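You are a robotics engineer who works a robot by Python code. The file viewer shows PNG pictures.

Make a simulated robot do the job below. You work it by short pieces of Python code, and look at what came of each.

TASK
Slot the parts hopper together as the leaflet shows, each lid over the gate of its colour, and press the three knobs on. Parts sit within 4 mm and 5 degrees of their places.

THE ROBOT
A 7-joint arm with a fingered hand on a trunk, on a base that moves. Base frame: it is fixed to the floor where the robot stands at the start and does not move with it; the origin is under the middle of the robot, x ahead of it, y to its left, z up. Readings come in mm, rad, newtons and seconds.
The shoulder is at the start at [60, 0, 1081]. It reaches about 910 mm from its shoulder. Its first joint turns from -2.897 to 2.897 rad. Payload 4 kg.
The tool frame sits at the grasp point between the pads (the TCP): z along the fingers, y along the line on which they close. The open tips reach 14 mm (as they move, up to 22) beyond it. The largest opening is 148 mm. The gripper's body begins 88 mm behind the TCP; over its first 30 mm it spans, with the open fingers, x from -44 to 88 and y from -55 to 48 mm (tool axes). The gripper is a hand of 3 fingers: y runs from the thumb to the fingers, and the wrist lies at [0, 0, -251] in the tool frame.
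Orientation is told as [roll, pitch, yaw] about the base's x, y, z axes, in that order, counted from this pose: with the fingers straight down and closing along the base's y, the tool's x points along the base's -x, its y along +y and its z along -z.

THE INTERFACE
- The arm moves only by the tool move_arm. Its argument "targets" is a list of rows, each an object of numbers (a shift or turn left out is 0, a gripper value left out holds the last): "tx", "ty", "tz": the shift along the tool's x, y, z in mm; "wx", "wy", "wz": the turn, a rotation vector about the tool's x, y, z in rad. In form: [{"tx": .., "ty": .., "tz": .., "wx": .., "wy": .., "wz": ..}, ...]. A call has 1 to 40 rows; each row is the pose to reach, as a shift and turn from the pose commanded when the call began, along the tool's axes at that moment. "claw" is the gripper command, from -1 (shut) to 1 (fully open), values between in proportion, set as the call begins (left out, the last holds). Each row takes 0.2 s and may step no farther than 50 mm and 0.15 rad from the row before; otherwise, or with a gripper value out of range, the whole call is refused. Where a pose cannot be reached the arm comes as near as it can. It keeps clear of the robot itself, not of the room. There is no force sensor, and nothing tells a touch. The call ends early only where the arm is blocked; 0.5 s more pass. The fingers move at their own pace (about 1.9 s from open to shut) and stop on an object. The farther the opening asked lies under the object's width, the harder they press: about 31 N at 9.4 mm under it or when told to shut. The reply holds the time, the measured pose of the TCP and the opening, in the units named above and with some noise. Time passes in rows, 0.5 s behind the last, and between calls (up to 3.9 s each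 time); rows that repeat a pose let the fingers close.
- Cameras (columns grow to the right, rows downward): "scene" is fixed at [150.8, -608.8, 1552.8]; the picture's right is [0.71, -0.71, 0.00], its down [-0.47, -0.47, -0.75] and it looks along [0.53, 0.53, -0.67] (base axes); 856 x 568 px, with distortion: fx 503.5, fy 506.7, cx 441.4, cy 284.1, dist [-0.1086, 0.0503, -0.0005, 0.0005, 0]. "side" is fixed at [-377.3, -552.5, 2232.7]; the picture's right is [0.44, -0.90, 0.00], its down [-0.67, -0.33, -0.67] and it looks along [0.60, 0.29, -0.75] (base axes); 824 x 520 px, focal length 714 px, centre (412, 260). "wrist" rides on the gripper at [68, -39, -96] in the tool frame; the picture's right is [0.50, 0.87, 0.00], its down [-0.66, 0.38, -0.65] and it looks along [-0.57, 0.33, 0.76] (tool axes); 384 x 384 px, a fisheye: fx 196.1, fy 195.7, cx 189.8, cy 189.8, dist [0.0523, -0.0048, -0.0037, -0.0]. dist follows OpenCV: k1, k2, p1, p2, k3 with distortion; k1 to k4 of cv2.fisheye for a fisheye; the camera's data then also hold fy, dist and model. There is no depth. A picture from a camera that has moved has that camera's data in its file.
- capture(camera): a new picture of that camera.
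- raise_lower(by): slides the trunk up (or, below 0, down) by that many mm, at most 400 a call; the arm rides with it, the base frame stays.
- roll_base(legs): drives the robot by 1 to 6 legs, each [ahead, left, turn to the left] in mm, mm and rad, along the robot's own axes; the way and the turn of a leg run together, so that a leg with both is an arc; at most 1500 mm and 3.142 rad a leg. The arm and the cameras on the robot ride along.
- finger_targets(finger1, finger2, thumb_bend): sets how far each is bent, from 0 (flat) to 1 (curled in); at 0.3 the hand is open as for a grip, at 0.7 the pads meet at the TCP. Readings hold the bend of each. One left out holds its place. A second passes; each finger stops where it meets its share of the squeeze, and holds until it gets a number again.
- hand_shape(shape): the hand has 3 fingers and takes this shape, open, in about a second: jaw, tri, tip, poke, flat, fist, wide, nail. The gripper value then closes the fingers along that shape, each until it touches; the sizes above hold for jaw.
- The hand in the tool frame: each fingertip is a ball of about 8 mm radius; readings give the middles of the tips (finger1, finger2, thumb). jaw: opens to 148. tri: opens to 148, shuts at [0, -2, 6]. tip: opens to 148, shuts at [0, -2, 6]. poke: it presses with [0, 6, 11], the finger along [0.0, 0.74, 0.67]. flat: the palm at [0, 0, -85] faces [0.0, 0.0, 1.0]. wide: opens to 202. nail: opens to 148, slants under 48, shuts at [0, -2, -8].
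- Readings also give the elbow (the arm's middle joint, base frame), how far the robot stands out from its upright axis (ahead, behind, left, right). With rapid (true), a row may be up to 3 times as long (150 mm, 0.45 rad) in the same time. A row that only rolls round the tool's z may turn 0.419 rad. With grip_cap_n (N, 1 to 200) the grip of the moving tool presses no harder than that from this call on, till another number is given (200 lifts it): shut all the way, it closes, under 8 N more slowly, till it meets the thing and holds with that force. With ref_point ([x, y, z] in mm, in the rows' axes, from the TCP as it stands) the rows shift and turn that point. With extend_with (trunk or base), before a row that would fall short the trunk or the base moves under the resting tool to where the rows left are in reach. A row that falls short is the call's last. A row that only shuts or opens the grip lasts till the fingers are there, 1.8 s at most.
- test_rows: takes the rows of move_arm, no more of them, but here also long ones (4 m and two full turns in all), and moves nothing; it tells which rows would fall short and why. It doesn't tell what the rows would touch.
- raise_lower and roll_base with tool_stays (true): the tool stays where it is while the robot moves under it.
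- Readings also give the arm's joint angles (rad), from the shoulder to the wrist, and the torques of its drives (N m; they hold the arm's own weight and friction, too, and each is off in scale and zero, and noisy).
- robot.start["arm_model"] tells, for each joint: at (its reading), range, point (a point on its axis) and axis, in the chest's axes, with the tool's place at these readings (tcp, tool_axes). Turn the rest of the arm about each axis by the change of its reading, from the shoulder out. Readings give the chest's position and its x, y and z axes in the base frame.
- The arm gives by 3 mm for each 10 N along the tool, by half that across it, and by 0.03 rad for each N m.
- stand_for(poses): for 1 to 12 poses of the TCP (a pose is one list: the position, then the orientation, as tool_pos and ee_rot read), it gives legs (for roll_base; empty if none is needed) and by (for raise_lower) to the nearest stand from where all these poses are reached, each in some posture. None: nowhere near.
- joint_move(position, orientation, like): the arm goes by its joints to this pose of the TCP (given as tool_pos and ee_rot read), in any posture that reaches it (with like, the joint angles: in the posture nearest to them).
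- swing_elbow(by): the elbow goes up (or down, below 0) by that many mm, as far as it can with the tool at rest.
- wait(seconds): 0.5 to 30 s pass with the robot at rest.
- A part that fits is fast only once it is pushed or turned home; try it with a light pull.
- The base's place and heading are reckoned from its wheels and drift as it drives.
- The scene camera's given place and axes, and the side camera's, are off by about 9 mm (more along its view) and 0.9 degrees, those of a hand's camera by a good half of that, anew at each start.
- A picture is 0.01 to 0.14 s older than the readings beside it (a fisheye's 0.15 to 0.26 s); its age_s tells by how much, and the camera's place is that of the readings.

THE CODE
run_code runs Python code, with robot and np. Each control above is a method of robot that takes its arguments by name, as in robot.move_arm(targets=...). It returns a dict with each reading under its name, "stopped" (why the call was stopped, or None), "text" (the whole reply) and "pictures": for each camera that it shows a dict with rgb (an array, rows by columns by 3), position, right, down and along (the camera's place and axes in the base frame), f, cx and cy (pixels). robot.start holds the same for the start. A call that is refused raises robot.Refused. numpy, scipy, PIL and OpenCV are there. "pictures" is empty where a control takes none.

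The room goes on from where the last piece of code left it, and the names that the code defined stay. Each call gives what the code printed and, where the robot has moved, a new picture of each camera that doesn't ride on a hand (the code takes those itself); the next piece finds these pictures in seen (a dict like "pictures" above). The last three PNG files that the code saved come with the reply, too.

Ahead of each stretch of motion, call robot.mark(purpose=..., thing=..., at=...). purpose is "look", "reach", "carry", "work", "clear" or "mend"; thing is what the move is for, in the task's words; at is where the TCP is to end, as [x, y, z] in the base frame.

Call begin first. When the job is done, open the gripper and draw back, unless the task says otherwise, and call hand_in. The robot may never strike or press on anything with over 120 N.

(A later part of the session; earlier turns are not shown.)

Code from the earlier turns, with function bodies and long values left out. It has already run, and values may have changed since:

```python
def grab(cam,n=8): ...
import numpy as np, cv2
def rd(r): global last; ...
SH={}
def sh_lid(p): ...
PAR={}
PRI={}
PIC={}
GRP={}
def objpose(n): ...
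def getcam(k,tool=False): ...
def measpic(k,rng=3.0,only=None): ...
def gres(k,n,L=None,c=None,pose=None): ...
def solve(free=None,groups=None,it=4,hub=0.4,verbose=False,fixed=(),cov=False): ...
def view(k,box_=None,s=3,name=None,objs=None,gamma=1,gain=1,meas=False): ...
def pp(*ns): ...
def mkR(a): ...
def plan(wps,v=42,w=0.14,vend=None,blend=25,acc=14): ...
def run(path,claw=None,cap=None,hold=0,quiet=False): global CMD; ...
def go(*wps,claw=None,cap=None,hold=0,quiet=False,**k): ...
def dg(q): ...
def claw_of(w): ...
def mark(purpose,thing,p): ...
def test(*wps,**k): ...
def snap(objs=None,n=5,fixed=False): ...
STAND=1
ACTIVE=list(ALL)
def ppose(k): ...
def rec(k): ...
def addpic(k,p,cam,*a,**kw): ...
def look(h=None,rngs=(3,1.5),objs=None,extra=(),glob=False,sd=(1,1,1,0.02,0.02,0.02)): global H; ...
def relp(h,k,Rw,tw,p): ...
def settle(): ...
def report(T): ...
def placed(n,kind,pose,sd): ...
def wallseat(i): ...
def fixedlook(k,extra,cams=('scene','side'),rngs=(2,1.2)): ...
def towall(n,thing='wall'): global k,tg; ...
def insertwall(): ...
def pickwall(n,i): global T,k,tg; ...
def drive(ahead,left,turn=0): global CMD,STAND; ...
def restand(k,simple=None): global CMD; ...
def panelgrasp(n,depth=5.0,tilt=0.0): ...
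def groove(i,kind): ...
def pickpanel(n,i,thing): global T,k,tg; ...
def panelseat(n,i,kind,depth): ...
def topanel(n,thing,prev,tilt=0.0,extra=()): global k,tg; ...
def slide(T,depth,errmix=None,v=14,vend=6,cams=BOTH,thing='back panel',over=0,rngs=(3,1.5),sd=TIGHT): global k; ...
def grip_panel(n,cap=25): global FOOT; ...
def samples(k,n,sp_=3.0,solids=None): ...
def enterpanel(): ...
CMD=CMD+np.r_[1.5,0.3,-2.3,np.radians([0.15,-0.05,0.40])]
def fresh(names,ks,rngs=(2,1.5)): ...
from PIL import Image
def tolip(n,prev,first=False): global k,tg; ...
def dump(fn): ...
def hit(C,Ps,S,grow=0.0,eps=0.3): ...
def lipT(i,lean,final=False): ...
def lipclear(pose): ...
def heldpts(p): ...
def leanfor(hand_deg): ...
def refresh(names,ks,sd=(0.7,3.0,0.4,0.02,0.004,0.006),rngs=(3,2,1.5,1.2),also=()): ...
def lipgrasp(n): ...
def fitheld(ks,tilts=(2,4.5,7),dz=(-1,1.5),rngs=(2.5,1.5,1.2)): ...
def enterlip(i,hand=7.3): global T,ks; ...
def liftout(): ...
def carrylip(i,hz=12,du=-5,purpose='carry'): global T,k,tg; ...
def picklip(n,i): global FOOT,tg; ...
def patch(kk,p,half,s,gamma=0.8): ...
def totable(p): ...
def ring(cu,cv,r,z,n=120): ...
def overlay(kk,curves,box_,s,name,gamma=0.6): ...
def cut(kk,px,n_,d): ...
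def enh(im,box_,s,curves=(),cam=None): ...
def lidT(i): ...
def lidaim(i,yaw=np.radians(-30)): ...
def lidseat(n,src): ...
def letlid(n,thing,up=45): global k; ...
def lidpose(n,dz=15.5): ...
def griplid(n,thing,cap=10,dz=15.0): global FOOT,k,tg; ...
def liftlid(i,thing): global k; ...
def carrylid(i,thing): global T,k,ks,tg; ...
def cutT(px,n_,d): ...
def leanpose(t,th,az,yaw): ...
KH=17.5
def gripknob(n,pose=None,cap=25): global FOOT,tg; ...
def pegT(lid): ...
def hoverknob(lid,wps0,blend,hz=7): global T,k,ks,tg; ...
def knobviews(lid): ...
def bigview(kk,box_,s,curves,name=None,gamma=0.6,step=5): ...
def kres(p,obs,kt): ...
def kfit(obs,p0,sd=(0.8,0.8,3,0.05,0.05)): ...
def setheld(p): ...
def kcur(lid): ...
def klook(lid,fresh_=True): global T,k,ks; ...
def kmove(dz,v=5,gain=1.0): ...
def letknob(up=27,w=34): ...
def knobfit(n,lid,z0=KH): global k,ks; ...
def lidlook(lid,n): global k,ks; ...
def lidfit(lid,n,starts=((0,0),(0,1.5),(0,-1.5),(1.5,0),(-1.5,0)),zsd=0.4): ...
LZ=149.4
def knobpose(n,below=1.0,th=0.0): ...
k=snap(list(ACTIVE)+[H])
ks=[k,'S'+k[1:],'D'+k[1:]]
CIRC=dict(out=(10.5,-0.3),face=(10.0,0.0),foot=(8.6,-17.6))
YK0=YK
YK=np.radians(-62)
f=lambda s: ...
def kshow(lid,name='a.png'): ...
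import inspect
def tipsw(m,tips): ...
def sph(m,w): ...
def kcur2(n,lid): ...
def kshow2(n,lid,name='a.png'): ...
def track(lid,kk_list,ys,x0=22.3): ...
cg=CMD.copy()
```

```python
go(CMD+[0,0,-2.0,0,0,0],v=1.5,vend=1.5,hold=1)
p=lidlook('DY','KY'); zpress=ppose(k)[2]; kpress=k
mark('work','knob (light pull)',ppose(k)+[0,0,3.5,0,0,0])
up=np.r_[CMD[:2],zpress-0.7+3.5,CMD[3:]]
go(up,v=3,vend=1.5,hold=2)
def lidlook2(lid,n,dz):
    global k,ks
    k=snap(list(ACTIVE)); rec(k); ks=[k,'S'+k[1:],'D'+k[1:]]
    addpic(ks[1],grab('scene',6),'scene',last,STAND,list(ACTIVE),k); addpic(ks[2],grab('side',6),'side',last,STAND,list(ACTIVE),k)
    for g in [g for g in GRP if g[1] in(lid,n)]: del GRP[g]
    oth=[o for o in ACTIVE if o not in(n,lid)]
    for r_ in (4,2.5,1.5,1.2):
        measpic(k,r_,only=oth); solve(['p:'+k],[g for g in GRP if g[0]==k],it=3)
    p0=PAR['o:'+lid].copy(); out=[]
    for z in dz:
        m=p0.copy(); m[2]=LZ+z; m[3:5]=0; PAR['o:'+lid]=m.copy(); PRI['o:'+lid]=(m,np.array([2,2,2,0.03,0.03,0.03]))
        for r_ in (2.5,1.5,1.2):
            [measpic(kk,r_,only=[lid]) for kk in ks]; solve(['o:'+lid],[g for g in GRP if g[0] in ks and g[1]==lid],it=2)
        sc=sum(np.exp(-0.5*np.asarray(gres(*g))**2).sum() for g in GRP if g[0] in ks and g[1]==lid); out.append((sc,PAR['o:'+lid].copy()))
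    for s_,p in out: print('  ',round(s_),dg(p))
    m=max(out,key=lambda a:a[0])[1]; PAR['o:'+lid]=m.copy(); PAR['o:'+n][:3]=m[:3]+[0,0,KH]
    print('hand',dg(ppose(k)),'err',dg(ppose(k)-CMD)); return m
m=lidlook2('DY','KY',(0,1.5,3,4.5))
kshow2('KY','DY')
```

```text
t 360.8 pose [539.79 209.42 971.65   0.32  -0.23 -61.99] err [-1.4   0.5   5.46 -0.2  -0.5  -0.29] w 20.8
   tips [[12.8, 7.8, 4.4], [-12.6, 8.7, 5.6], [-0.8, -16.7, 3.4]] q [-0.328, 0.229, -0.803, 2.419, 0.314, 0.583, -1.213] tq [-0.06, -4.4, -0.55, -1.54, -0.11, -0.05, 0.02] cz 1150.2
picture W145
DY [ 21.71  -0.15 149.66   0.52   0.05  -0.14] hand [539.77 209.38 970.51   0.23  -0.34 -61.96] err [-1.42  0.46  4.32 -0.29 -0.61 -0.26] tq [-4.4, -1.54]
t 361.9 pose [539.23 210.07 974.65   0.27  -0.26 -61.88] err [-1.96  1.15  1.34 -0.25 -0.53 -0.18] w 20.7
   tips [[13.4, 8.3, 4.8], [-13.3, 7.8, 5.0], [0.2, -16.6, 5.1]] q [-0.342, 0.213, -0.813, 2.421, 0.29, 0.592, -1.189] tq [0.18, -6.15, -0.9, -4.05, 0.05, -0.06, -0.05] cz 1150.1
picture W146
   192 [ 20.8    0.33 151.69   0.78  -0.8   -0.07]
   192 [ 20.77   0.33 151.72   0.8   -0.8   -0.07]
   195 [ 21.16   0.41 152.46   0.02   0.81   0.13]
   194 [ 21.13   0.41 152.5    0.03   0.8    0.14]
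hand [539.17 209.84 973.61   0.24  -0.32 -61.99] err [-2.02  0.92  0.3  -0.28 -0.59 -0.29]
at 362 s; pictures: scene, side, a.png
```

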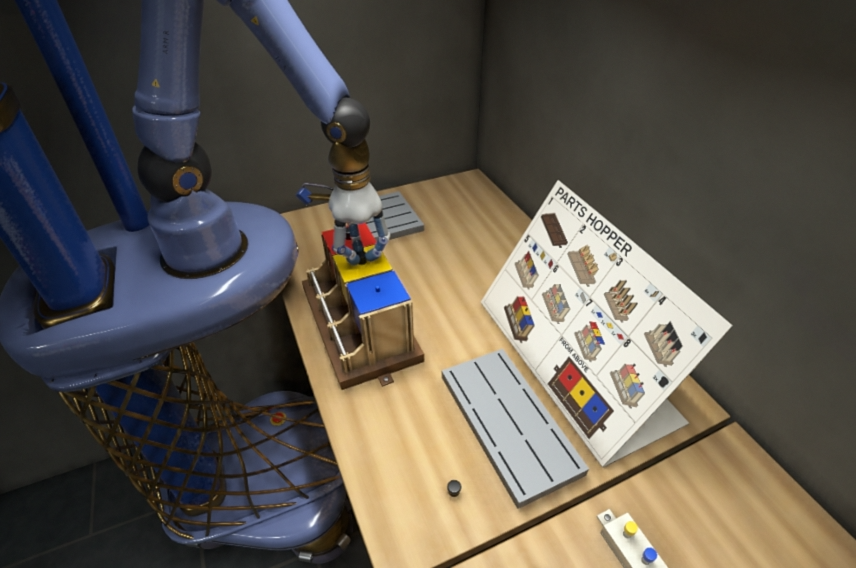

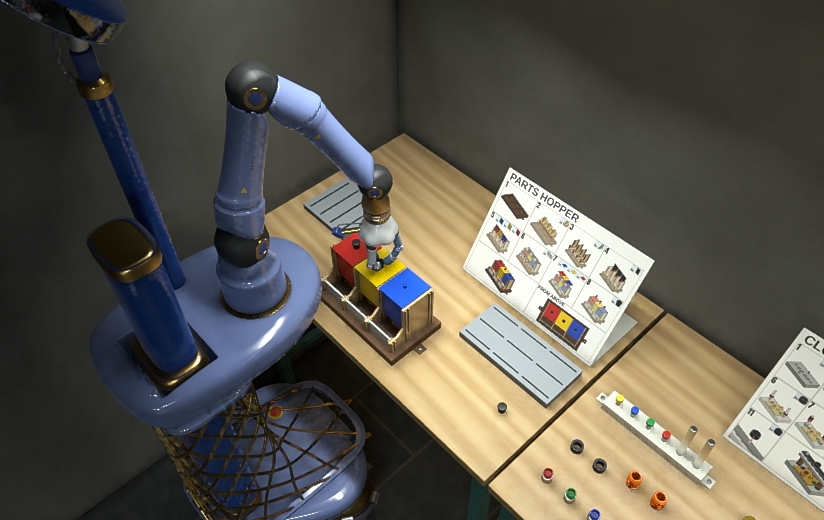

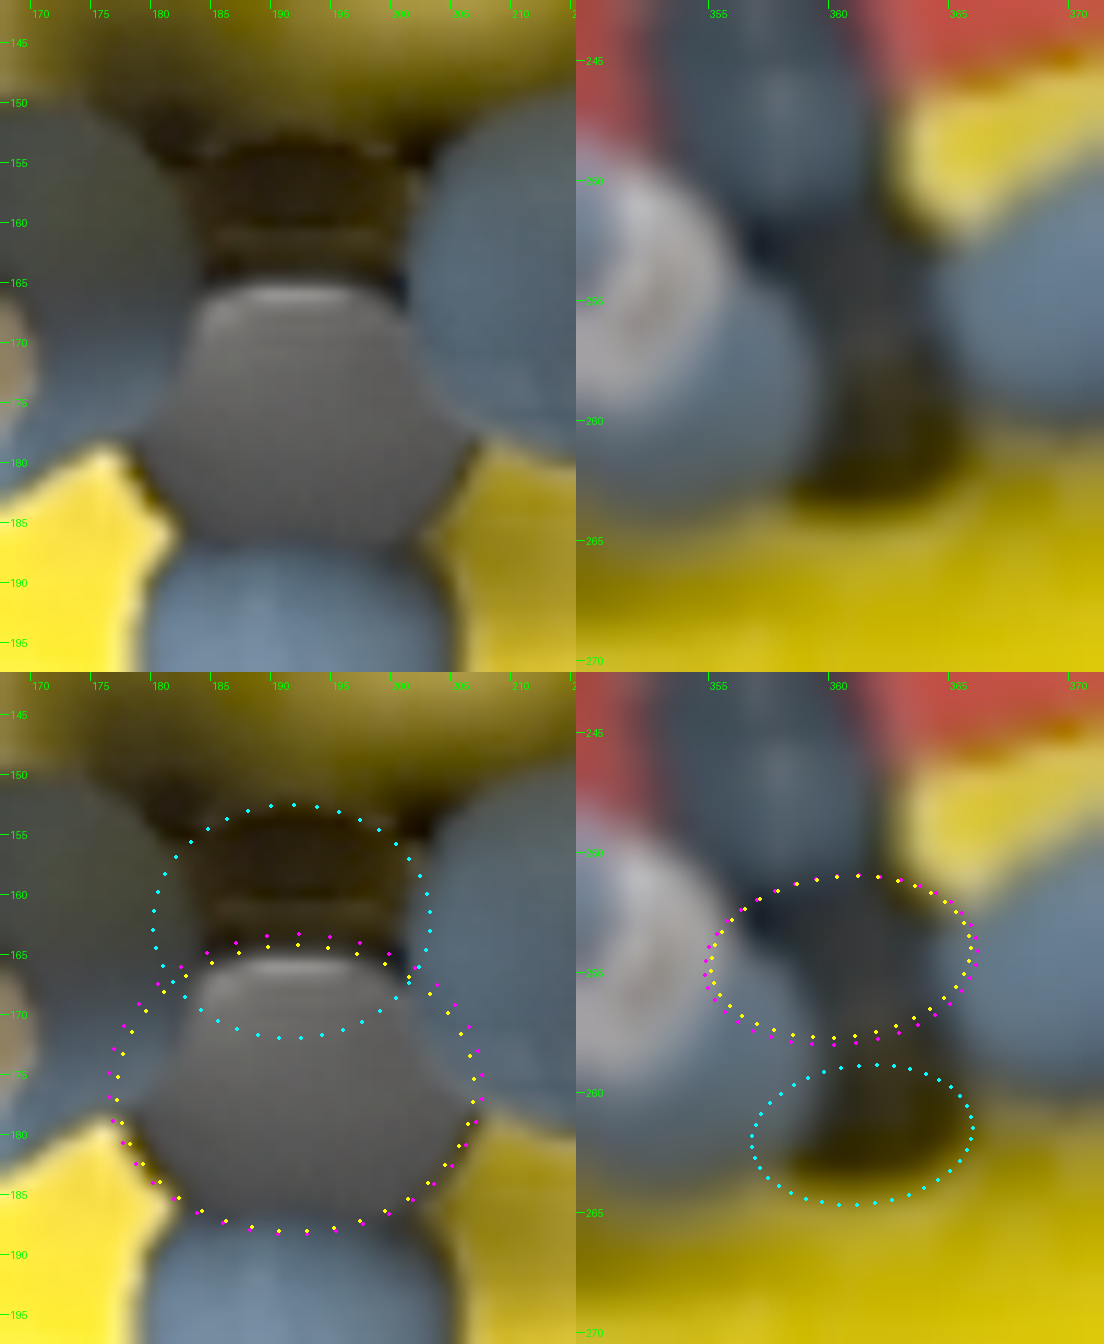

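```python
tgt=CMD+[1.3,-0.3,-3.4,0,0,0]
mark('carry','yellow lid (set it back)',tgt)
go(CMD+[1.3,-0.3,-1.2,0,0,0],tgt,v=2,vend=1.5,hold=1)
m=lidlook2('DY','KY',(0,1.5))
m=lidfit('DY','KY')
```

```text
t 362.6 pose [541.17 209.72 971.75   0.21  -0.16 -61.82] err [-1.31  1.1   1.84 -0.31 -0.43 -0.12] w 20.8
   tips [[13.4, 8.3, 4.8], [-13.3, 7.8, 5.0], [0.2, -16.6, 5.1]] q [-0.33, 0.229, -0.801, 2.416, 0.309, 0.586, -1.208] tq [-0.34, -6.64, -1.11, -4.0, -0.02, -0.25, 0.03] cz 1150.3
picture W147
   173 [ 22.04  -0.05 149.65   0.68   0.11  -0.4 ]
   198 [ 22.19   0.17 150.65  -0.18   1.67   0.14]
hand [540.22 209.71 971.23   0.24  -0.27 -61.93] err [-2.26  1.09  1.32 -0.28 -0.54 -0.23]
   178 [ 22.19  -0.02 149.42   0.25   0.06  -0.36]
   190 [ 22.17   0.48 149.68  -0.04   0.33  -0.98]
   178 [ 22.23  -0.06 149.52   0.14   0.23  -0.24]
   181 [ 22.21  -0.02 149.41   0.24   0.07  -0.36]
   177 [ 22.17  -0.02 149.43   0.25   0.04  -0.36]
at 363 s; pictures: scene, side
```

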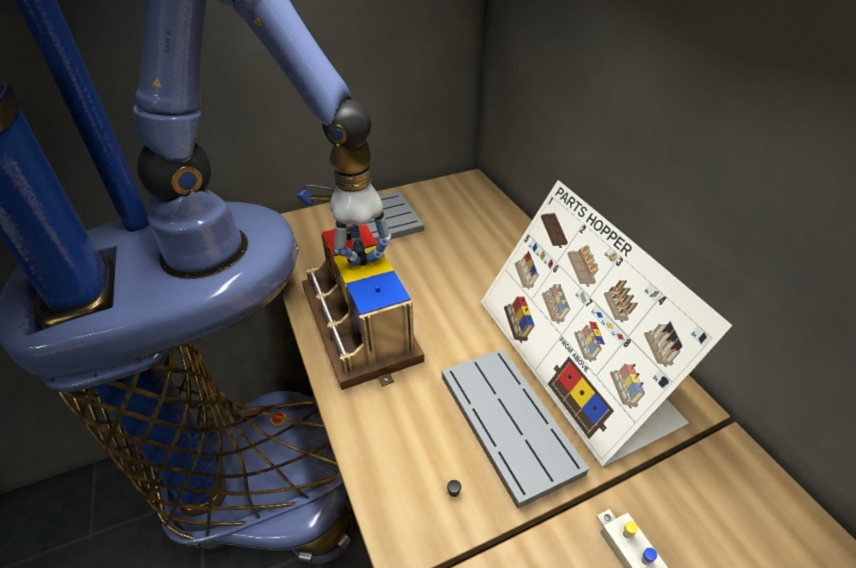

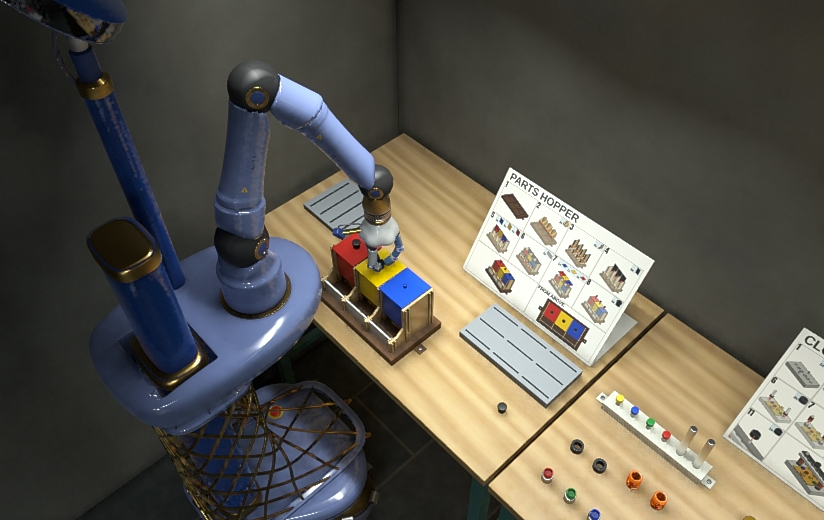

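```python
err=(ppose(k)-CMD); err[2]=0.6
kr=objpose('KR')[1]; kr[2]=objpose('DR')[1][2]+KH
tg=np.r_[kr+[0,-2.0,8.5]-mkR([0,0,YK])@[0.1,0.7,0],0,0,YK]
c0=CMD.copy(); e2=np.r_[-2.3,0.0,0.6,err[3:]]
print(kr,dg(tg),dg(err))
mark('clear','knob',c0+[0,0,22,0,0,0])
run([c0+[0,0,z,0,0,0] for z in (0.3,1.5,12,22)],claw=claw_of(32),quiet=True); print(last['grip_width'])
assert last['grip_width']>29
mark('mend','red lid (nudge it back to its place)',tg)
go(tg-e2+[0,0,22,0,0,0],tg-e2,blend=6,vend=4,hold=2)
```

```text
[539.95 298.15 962.39] [539.28 295.91 970.89   0.     0.   -62.  ] [-2.26  1.09  0.6  -0.28 -0.54 -0.23]
31.1
t 366.2 pose [540.   295.64 969.86  -0.19   0.47 -61.99] err [-1.58 -0.26 -0.44 -0.47 -0.06 -0.22] w 31.1
   tips [[20.2, 12.3, 6.3], [-19.5, 11.9, 4.6], [-0.6, -23.4, 6.0]] q [-0.576, 0.154, -0.721, 2.487, 0.185, 0.553, -0.785] tq [-0.11, -6.08, -0.46, -4.01, 0.05, 0.01, -0.01] cz 1150.2
at 366 s; pictures: scene, side
```

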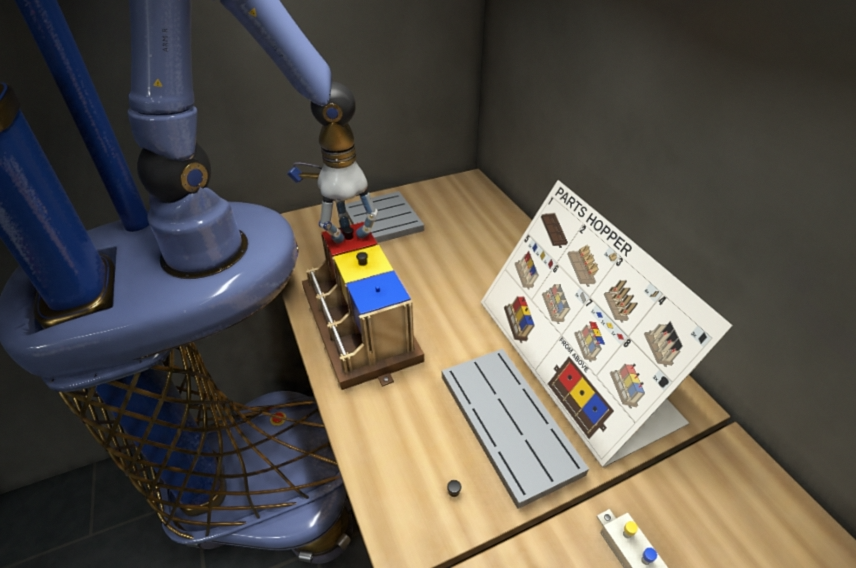

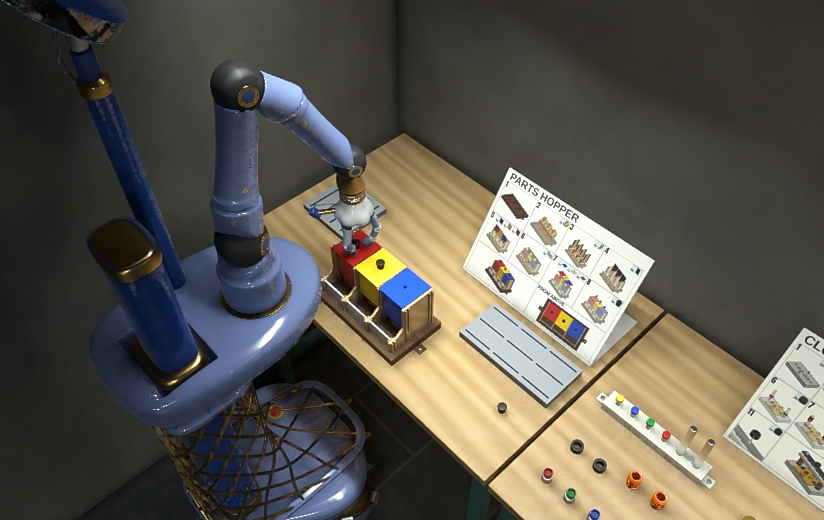

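```python
p=lidlook('DR','KR')
m=lidfit('DR','KR',starts=((0,0),(0,1.5),(0,-1.5)))
m2=lidfit('DY','KY',starts=((0,0),(0,1.5),(0,-1.5),(1.5,0),(-1.5,0)))
S=tipsw(ppose(k),last['fingertips']); kr=objpose('KR')[1]
print(S.round(1),kr.round(1),(np.hypot(*(S[:,:2]-kr[:2]).T)-20.5).round(2))
view(k,(0,0,384,384),3,'b.png',['DR','KR','DY','KY','A3'])
kshow2('KR','DR')
```

```text
picture W148
DR [ 22.32  88.31 149.38   0.17   0.4   -0.46] hand [539.63 295.58 969.74  -0.17   0.44 -62.01] err [-1.95 -0.32 -0.55 -0.46 -0.1  -0.24] tq [-6.08, -4.01]
   182 [ 22.14  88.37 149.38   0.05   0.14  -0.35]
   170 [ 22.26  89.43 149.22  -0.43   0.04  -1.94]
   173 [ 22.35  87.65 148.95   0.63  -0.04   0.08]
   171 [ 22.97   0.08 149.73   0.19   0.07  -0.61]
   167 [ 23.16   1.72 149.3   -0.17   0.05  -0.31]
   171 [ 22.97   0.08 149.73   0.19   0.07  -0.61]
   171 [ 22.98   0.08 149.73   0.19   0.07  -0.61]
   172 [ 22.95   0.08 149.74   0.19   0.06  -0.61]
[[541.  321.2 958.3]
 [560.9 282.9 960. ]
 [517.4 283.1 958.9]] [539.8 297.7 962.5] [2.96 5.36 6.22]
at 366 s; pictures: b.png, a.png
```

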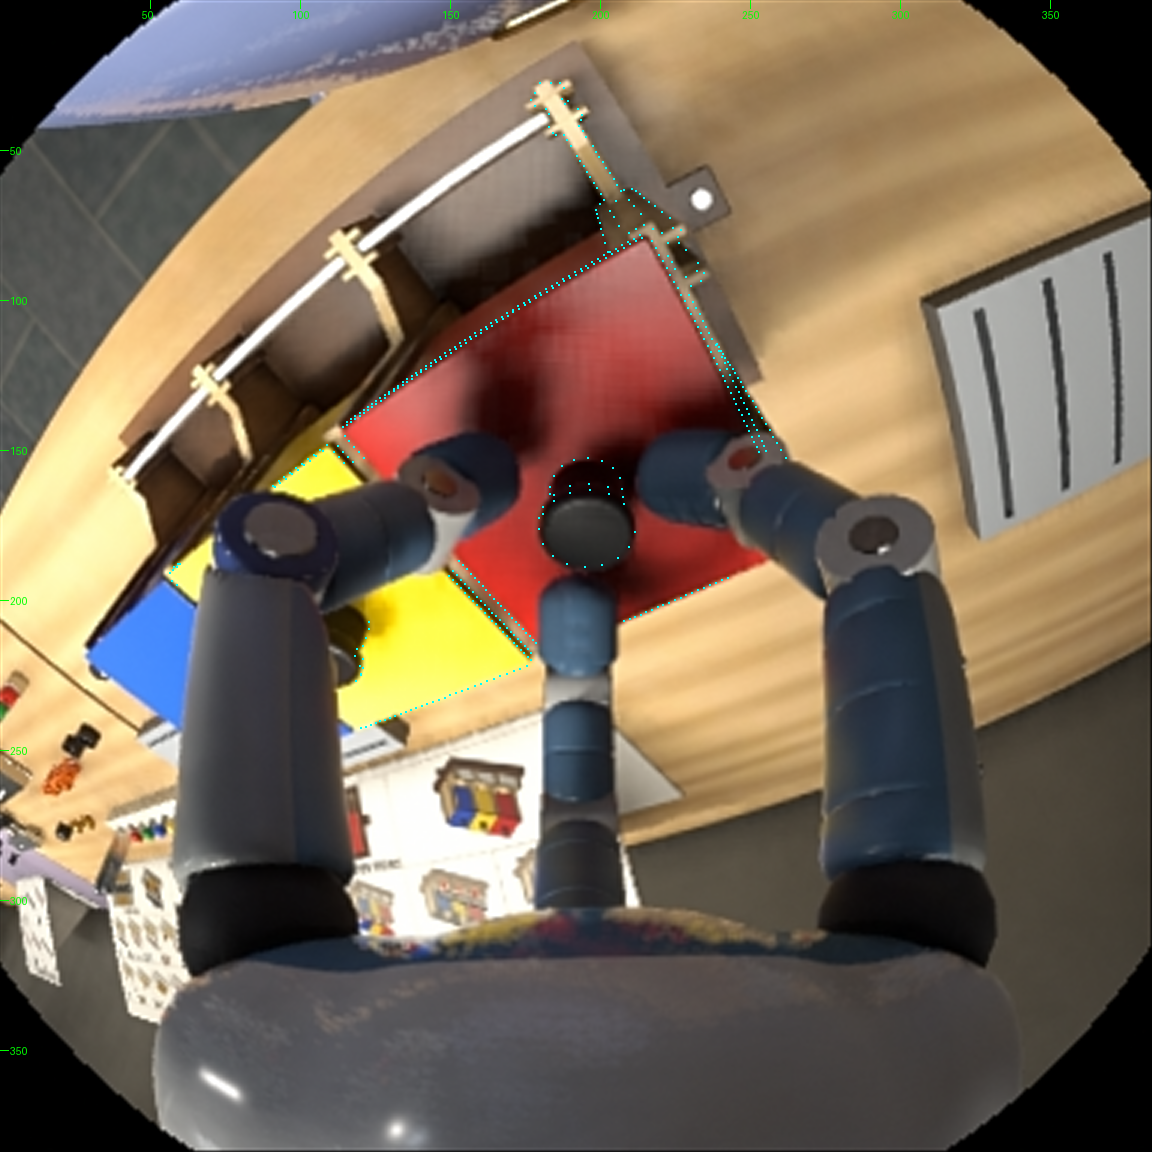

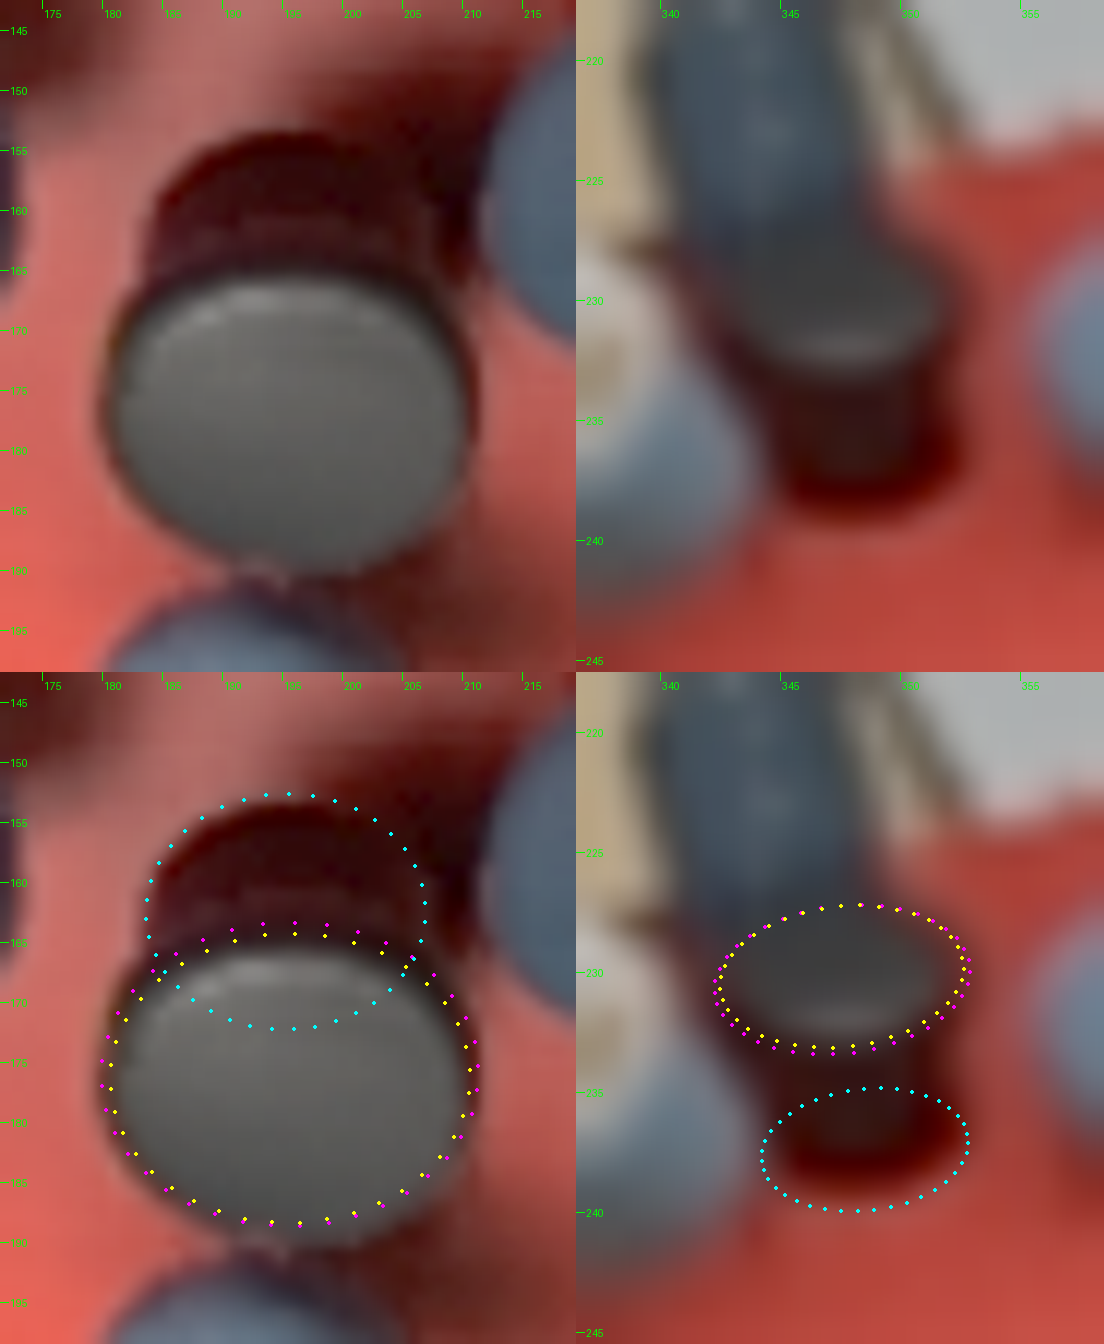

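```python
tgt=CMD+[-0.6,-5.3,1.3,0,0,0]
mark('mend','red lid (nudge it back to its place)',tgt+(ppose(k)-CMD))
go(CMD+[-0.6,-2.0,1.3,0,0,0],tgt,v=2.5,vend=1.2,hold=1)
PAR['o:DR'][1]=86.3
p=lidlook('DR','KR')
m=lidfit('DR','KR',starts=((0,0),(0,1.5),(0,-1.5)))
kshow2('KR','DR')
S=tipsw(ppose(k),last['fingertips']); kr=objpose('KR')[1]
print(S.round(1),kr.round(1),(np.hypot(*(S[:,:2]-kr[:2]).T)-20.5).round(2))
```

```text
t 367.1 pose [539.26 290.15 971.85  -0.13   0.37 -61.99] err [-1.72 -0.46  0.26 -0.42 -0.16 -0.22] w 31.1
   tips [[20.2, 12.3, 6.3], [-19.5, 11.9, 4.6], [-0.6, -23.4, 6.0]] q [-0.564, 0.147, -0.728, 2.487, 0.178, 0.56, -0.798] tq [0.48, -5.85, -0.87, -3.57, -0.05, -0.09, -0.04] cz 1149.0
picture W149
DR [ 22.67  87.49 149.25   0.21   0.66  -0.71] hand [539.55 292.02 972.12  -0.07   0.37 -62.01] err [-1.43  1.41  0.53 -0.36 -0.16 -0.24] tq [-5.85, -3.57]
   182 [ 22.29  87.6  149.26  -0.02   0.12  -0.48]
   164 [ 22.35  88.62 149.27  -0.38   0.03  -2.04]
   157 [ 21.74  85.83 150.02  -0.04   0.2   -1.7 ]
[[541.  317.6 960.8]
 [560.9 279.3 962.4]
 [517.4 279.5 961.3]] [539.9 297.  962.4] [0.17 6.89 8.01]
at 367 s; pictures: scene, side, a.png
```

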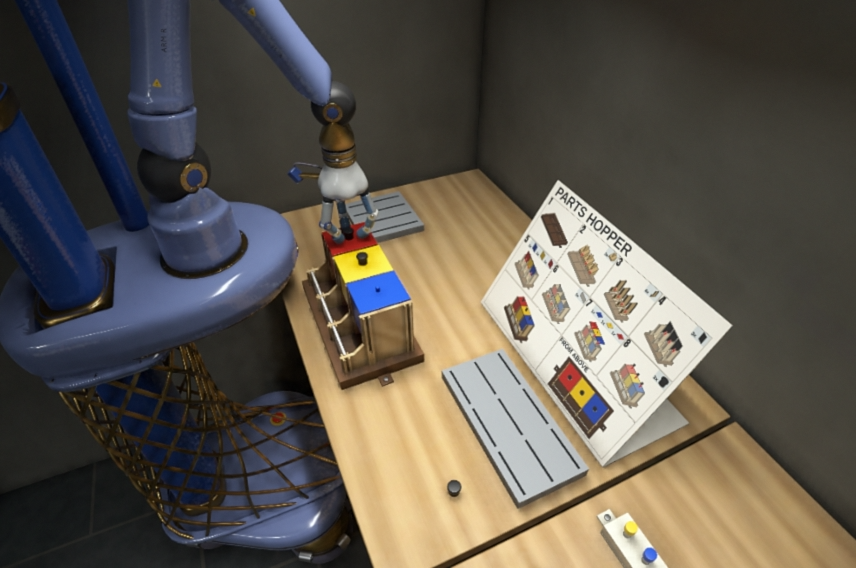

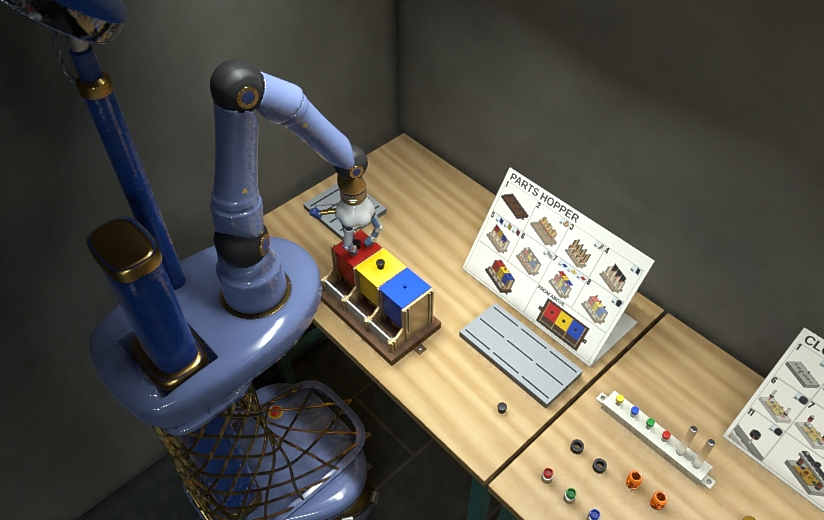

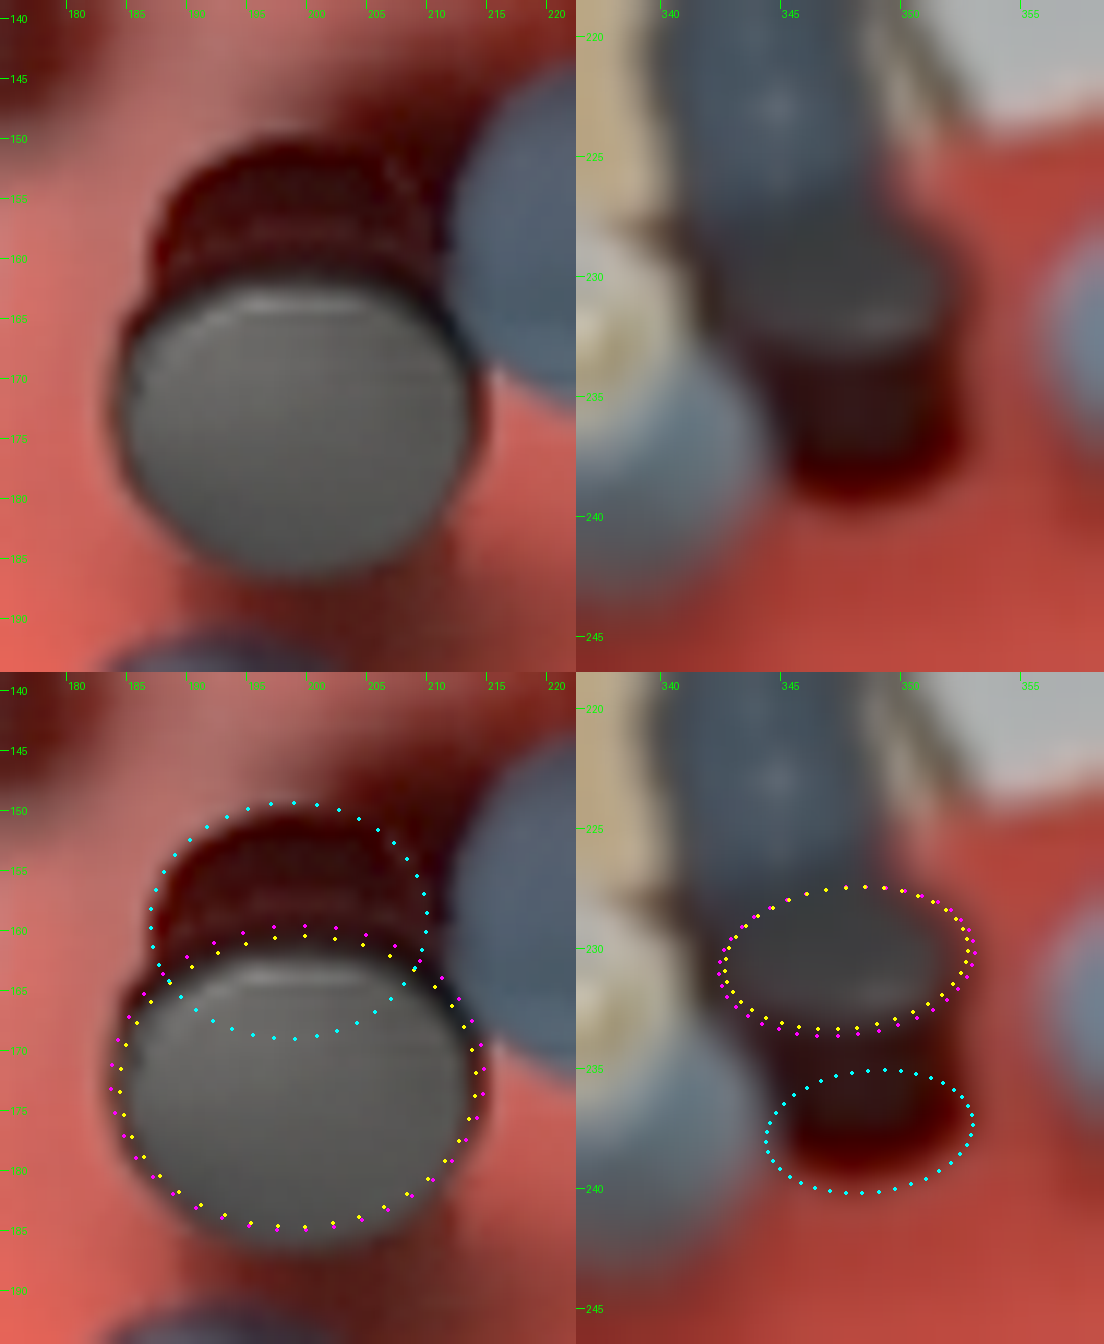

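```python
def knobtri(n,kk_list,xy,zs=(16.5,17.5,18.5,19.5),quiet=False):
    keep=PAR['o:'+n].copy(); pk=PRI['o:'+n]; out=[]
    saved={g:GRP[g] for g in GRP if g[1]==n}
    for z in zs:
        m=np.r_[xy,LZ+z,0,0,0]; PAR['o:'+n]=m.copy(); PRI['o:'+n]=(m,np.array([3,3,3,0.003,0.003,0.001]))
        for g in [g for g in GRP if g[1]==n]: del GRP[g]
        for r_ in (2.5,1.5,1.2):
            [measpic(kk,r_,only=[n]) for kk in kk_list]; gs=[g for g in GRP if g[0] in kk_list and g[1]==n]
            if gs: solve(['o:'+n],gs,it=3)
        sc=sum(np.exp(-0.5*np.asarray(gres(*g))**2).sum() for g in GRP if g[0] in kk_list and g[1]==n); out.append((sc,PAR['o:'+n].copy()))
        if not quiet: print('  ',n,round(sc),(PAR['o:'+n][:3]-[0,0,LZ]).round(2))
    for g in [g for g in GRP if g[1]==n]: del GRP[g]
    GRP.update(saved); PAR['o:'+n]=keep; PRI['o:'+n]=pk
    return max(out,key=lambda a:a[0])
PAR['o:DR'][:2]=[22.3,88.6]
knobtri('KR',['W143','W146','W147','W148'],[22.4,88.6]); print()
knobtri('KR',['W143','W146','W147','W148','S148','D148','D147','D146'],[22.4,88.6]); print()
knobtri('KR',['S136','D136'],[22.4,88.6]); print()
PAR['o:DR'][:2]=[22.4,87.5]
knobtri('KY',['S148','D148','S149','D149','W148','W149'],[22.6,0.2]); print()
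knobtri('KY',['S148','D148','S149','D149'],[22.6,0.2]); print()
knobtri('KY',['S143','D143','W143'],[22.3,0.1],zs=(18,19.5,21)); print()
```

```text
KR 104 [21.77 88.5  19.03]
   KR 104 [21.77 88.5  19.04]
   KR 104 [21.77 88.5  19.04]
   KR 104 [21.77 88.5  19.04]

   KR 185 [21.81 88.51 18.99]
   KR 186 [21.81 88.51 18.99]
   KR 186 [21.8  88.51 18.99]
   KR 185 [21.8  88.51 19.  ]

   KR 65 [22.45 88.27 18.51]
   KR 65 [22.45 88.24 18.72]
   KR 65 [22.44 88.22 18.93]
   KR 65 [22.43 88.17 19.11]

   KY 148 [22.71 -0.2  17.97]
   KY 147 [22.71 -0.18 17.94]
   KY 148 [22.71 -0.17 17.95]
   KY 150 [22.7  -0.17 17.97]

   KY 99 [22.84  0.62 17.46]
   KY 130 [22.88  0.29 18.4 ]
   KY 130 [22.85  0.23 18.53]
   KY 130 [22.83  0.17 18.67]

   KY 62 [22.92  0.26 19.43]
   KY 62 [22.9   0.27 19.46]
   KY 62 [22.88  0.28 19.49]
at 367 s; pictures: none, as the robot has not moved
```

```python
for lst,xy in ((['W133','S133','D133'],[19.3,85.5]),(['W133'],[19.3,85.5]),(['S133','D133'],[19.3,85.5]),(['W139','W143'],[22.4,88.6]),(['W139','W140','W141','W142','W148'],[22.4,88.6]),(['W143','W148'],[22.4,88.6])):
    for kk in lst:
        if 'KR' not in PIC[kk]['objs']: print('noKR',kk)
    print(lst); knobtri('KR',lst,xy,zs=(17,19))
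def cv(n,lid,xy,z):
    Rb,tb=objpose('base'); t=tb+Rb@np.r_[xy,LZ+z]
    return [(ring(0,0,r_,z_,40)+t,cl) for (r_,z_),cl in zip(CIRC.values(),[(255,0,255),(255,255,0),(0,255,255)])]
def box(kk,xy,hw,hh):
    Rb,tb=objpose('base'); u_,v_=getcam(kk).proj((tb+Rb@np.r_[xy,LZ+9])[None])[0].round().astype(int); return (u_-hw,v_-hh,u_+hw,v_+hh)
rows=[]
for cc in (0,1):
    rows.append(np.hstack([bigview(kk,box(kk,xy,8,10),20,cv('', '',xy,17.5) if cc else []) for kk,xy in (('S143',[22.3,0.1]),('S149',[22.8,0.1]),('S136',[22.4,88.6]),('S133',[19.3,85.5]))]))
Image.fromarray(np.vstack(rows)).save('a.png')
rows=[]
for cc in (0,1):
    rows.append(np.hstack([bigview(kk,box(kk,xy,8,10),20,cv('', '',xy,17.5) if cc else []) for kk,xy in (('D143',[22.3,0.1]),('D149',[22.8,0.1]),('D136',[22.4,88.6]),('D133',[19.3,85.5]))]))
Image.fromarray(np.vstack(rows)).save('b.png')
```

```text
['W133', 'S133', 'D133']
   KR 71 [19.56 85.3  17.42]
   KR 73 [19.54 85.34 17.5 ]
['W133']
   KR 26 [19.18 85.82 18.42]
   KR 26 [19.1  85.92 18.62]
['S133', 'D133']
   KR 53 [20.04 85.77 18.69]
   KR 54 [20.07 85.6  19.31]
['W139', 'W143']
   KR 57 [22.11 88.63 18.55]
   KR 57 [22.1  88.62 18.57]
['W139', 'W140', 'W141', 'W142', 'W148']
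   KR 143 [21.93 88.44 18.68]
   KR 143 [21.93 88.44 18.69]
['W143', 'W148']
   KR 50 [21.83 88.52 19.07]
   KR 50 [21.82 88.51 19.08]
at 367 s; pictures: a.png, b.png
```

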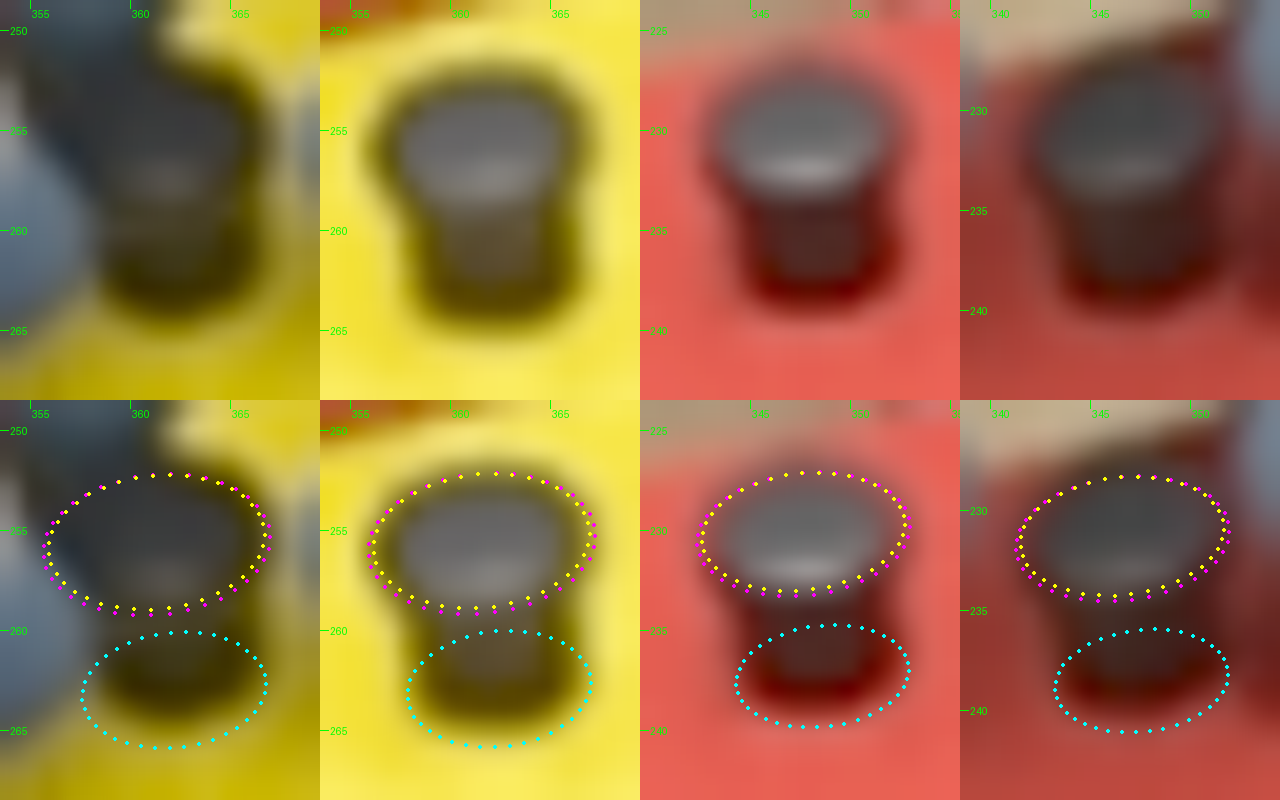

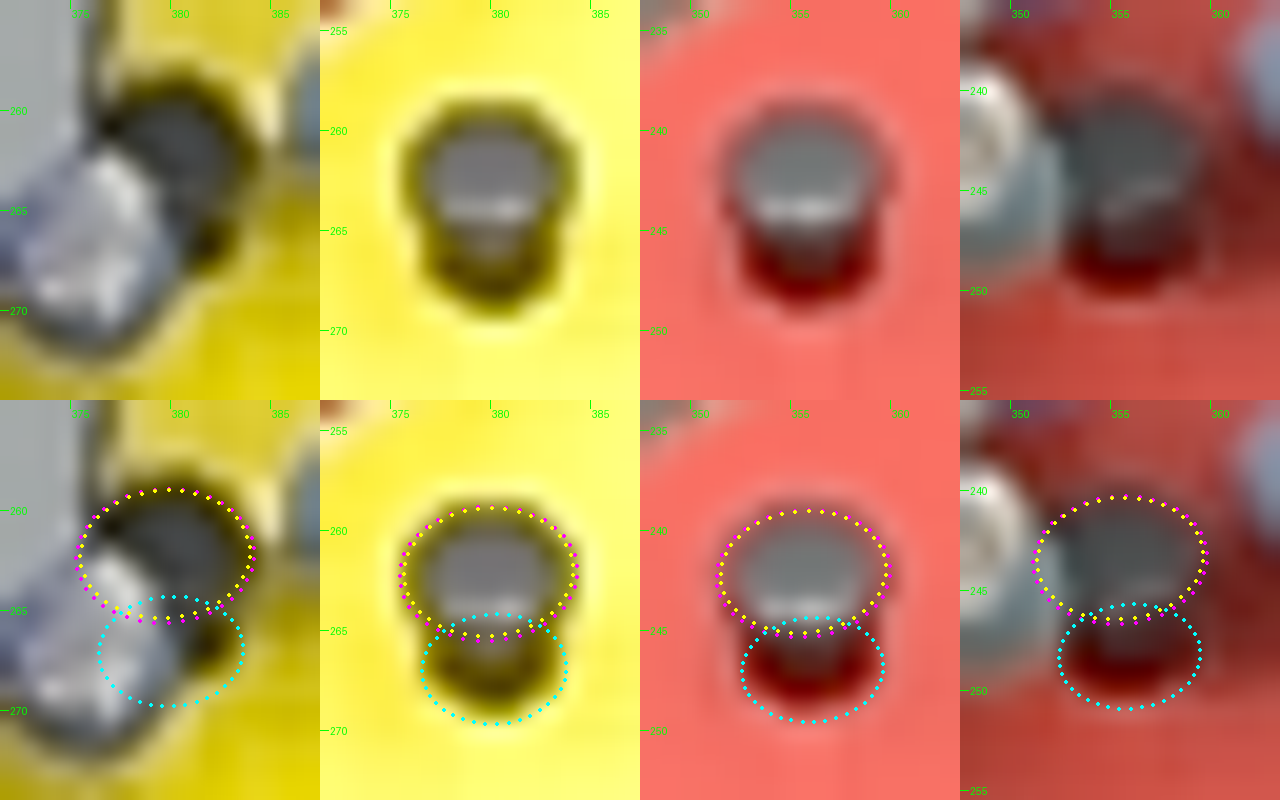

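```python
YK=YK0
tg=knobpose('k3',below=1.5)
print(dg(tg),objpose('k3')[1])
c0=CMD.copy()
w1=c0+[0,-1.3,0,0,0,0]; w2=c0+[0,1.5,6,0,0,0]; w3=c0+[0,1.5,36,0,0,0]
w4=np.r_[538,20,1008,0,0,YK]; w5=np.r_[538,-170,900,0,0,YK]
w6=tg+[2,0,20,0,0,0]
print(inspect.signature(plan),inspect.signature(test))
pth=plan([w3,w4,w5,w6+[0,0,20,0,0,0],w6]) if False else None
print(test([w3,w4,w5,w6,tg]))
```

```text
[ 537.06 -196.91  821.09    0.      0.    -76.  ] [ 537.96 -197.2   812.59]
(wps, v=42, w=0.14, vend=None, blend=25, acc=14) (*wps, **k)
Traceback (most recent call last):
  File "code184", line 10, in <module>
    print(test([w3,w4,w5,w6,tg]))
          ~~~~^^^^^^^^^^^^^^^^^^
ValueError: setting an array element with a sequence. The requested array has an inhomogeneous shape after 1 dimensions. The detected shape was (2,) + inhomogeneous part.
at 367 s; pictures: none, as the robot has not moved
```

```python
print(test(w3,w4,w5,w6,tg))
```

```text
17 rows: every row is in reach
fingertips at the last pose, as now bent (base frame): [[445.0, -351.0, 819.0], [441.0, -391.0, 820.0], [407.0, -367.0, 819.0]]
None
at 367 s; pictures: scene, side
```

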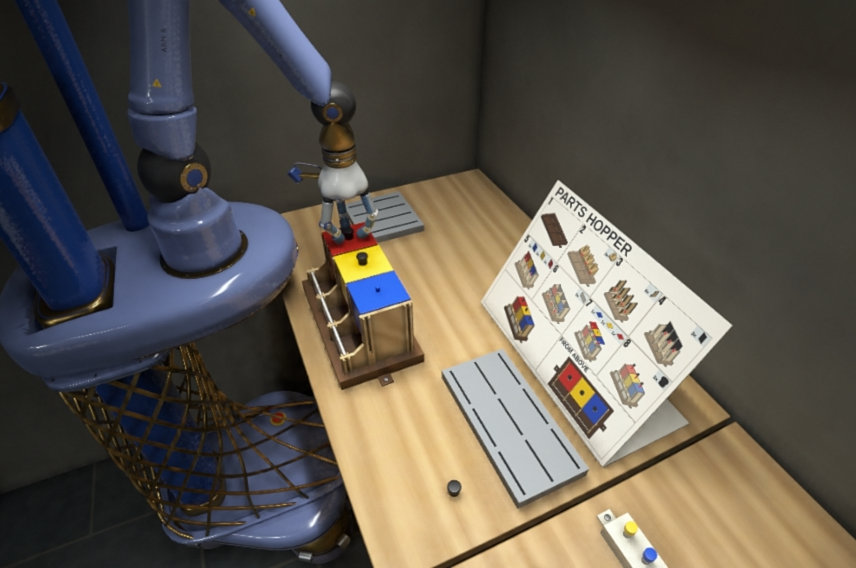

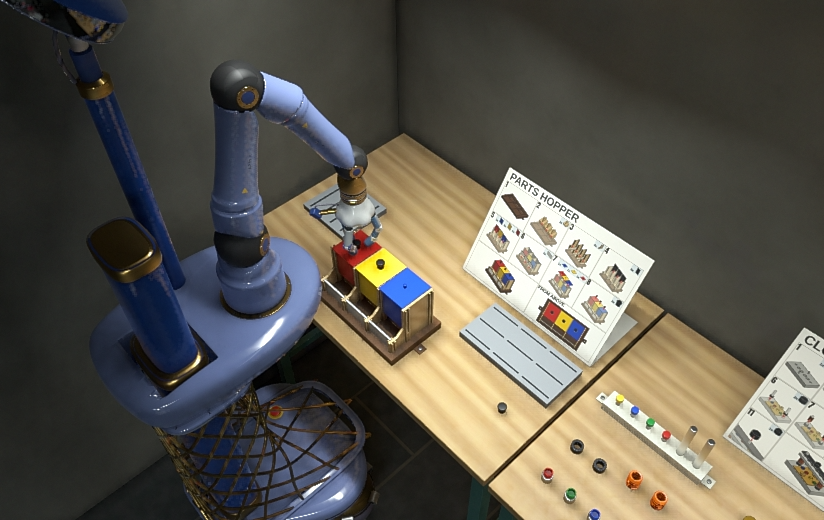

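```python
mark('mend','red lid (nudge it back to its place)',w1+(ppose(k)-CMD))
run([w1],quiet=True)
PAR['o:DR'][:2]=[22.5,86.3]; PAR['o:KR'][:2]=[22.5,86.3]
mark('reach','knob',tg)
pth=[w2]+list(plan([w2,w3,w4,w5,w6+[0,0,14,0,0,0],w6],vend=6,blend=14)) if False else None
go(w2,w3,w4,w5,w6+[0,0,16,0,0,0],w6,blend=12,vend=6,hold=2)
k=look(); print(k,dg(ppose(k)),dg(ppose(k)-CMD)); pp('o:k3')
```

```text
t 371.4 pose [ 537.58 -196.41  846.11   -0.22   -0.3   -76.14] err [-1.48  0.49  5.03 -0.22 -0.3  -0.14] w 31.1
   tips [[20.2, 12.3, 6.3], [-19.5, 11.9, 4.6], [-0.6, -23.4, 6.0]] q [0.785, 1.171, -0.604, 1.185, 0.686, 0.976, -1.714] tq [-0.35, -19.41, -3.8, -4.19, 0.03, -0.08, -0.06] cz 1148.9
picture W150
Traceback (most recent call last):
  File "code186", line 7, in <module>
    k=look(); print(k,dg(ppose(k)),dg(ppose(k)-CMD)); pp('o:k3')
  File "code31", line 27, in look
    refit([k],rngs,free,gs)
    ~~~~~^^^^^^^^^^^^^^^^^^
  File "code18", line 12, in refit
    for k in ks: measpic(k,rng)
                 ~~~~~~~^^^^^^^
TypeError: box() takes 4 positional arguments but 6 were given
at 371 s; pictures: scene, side
```

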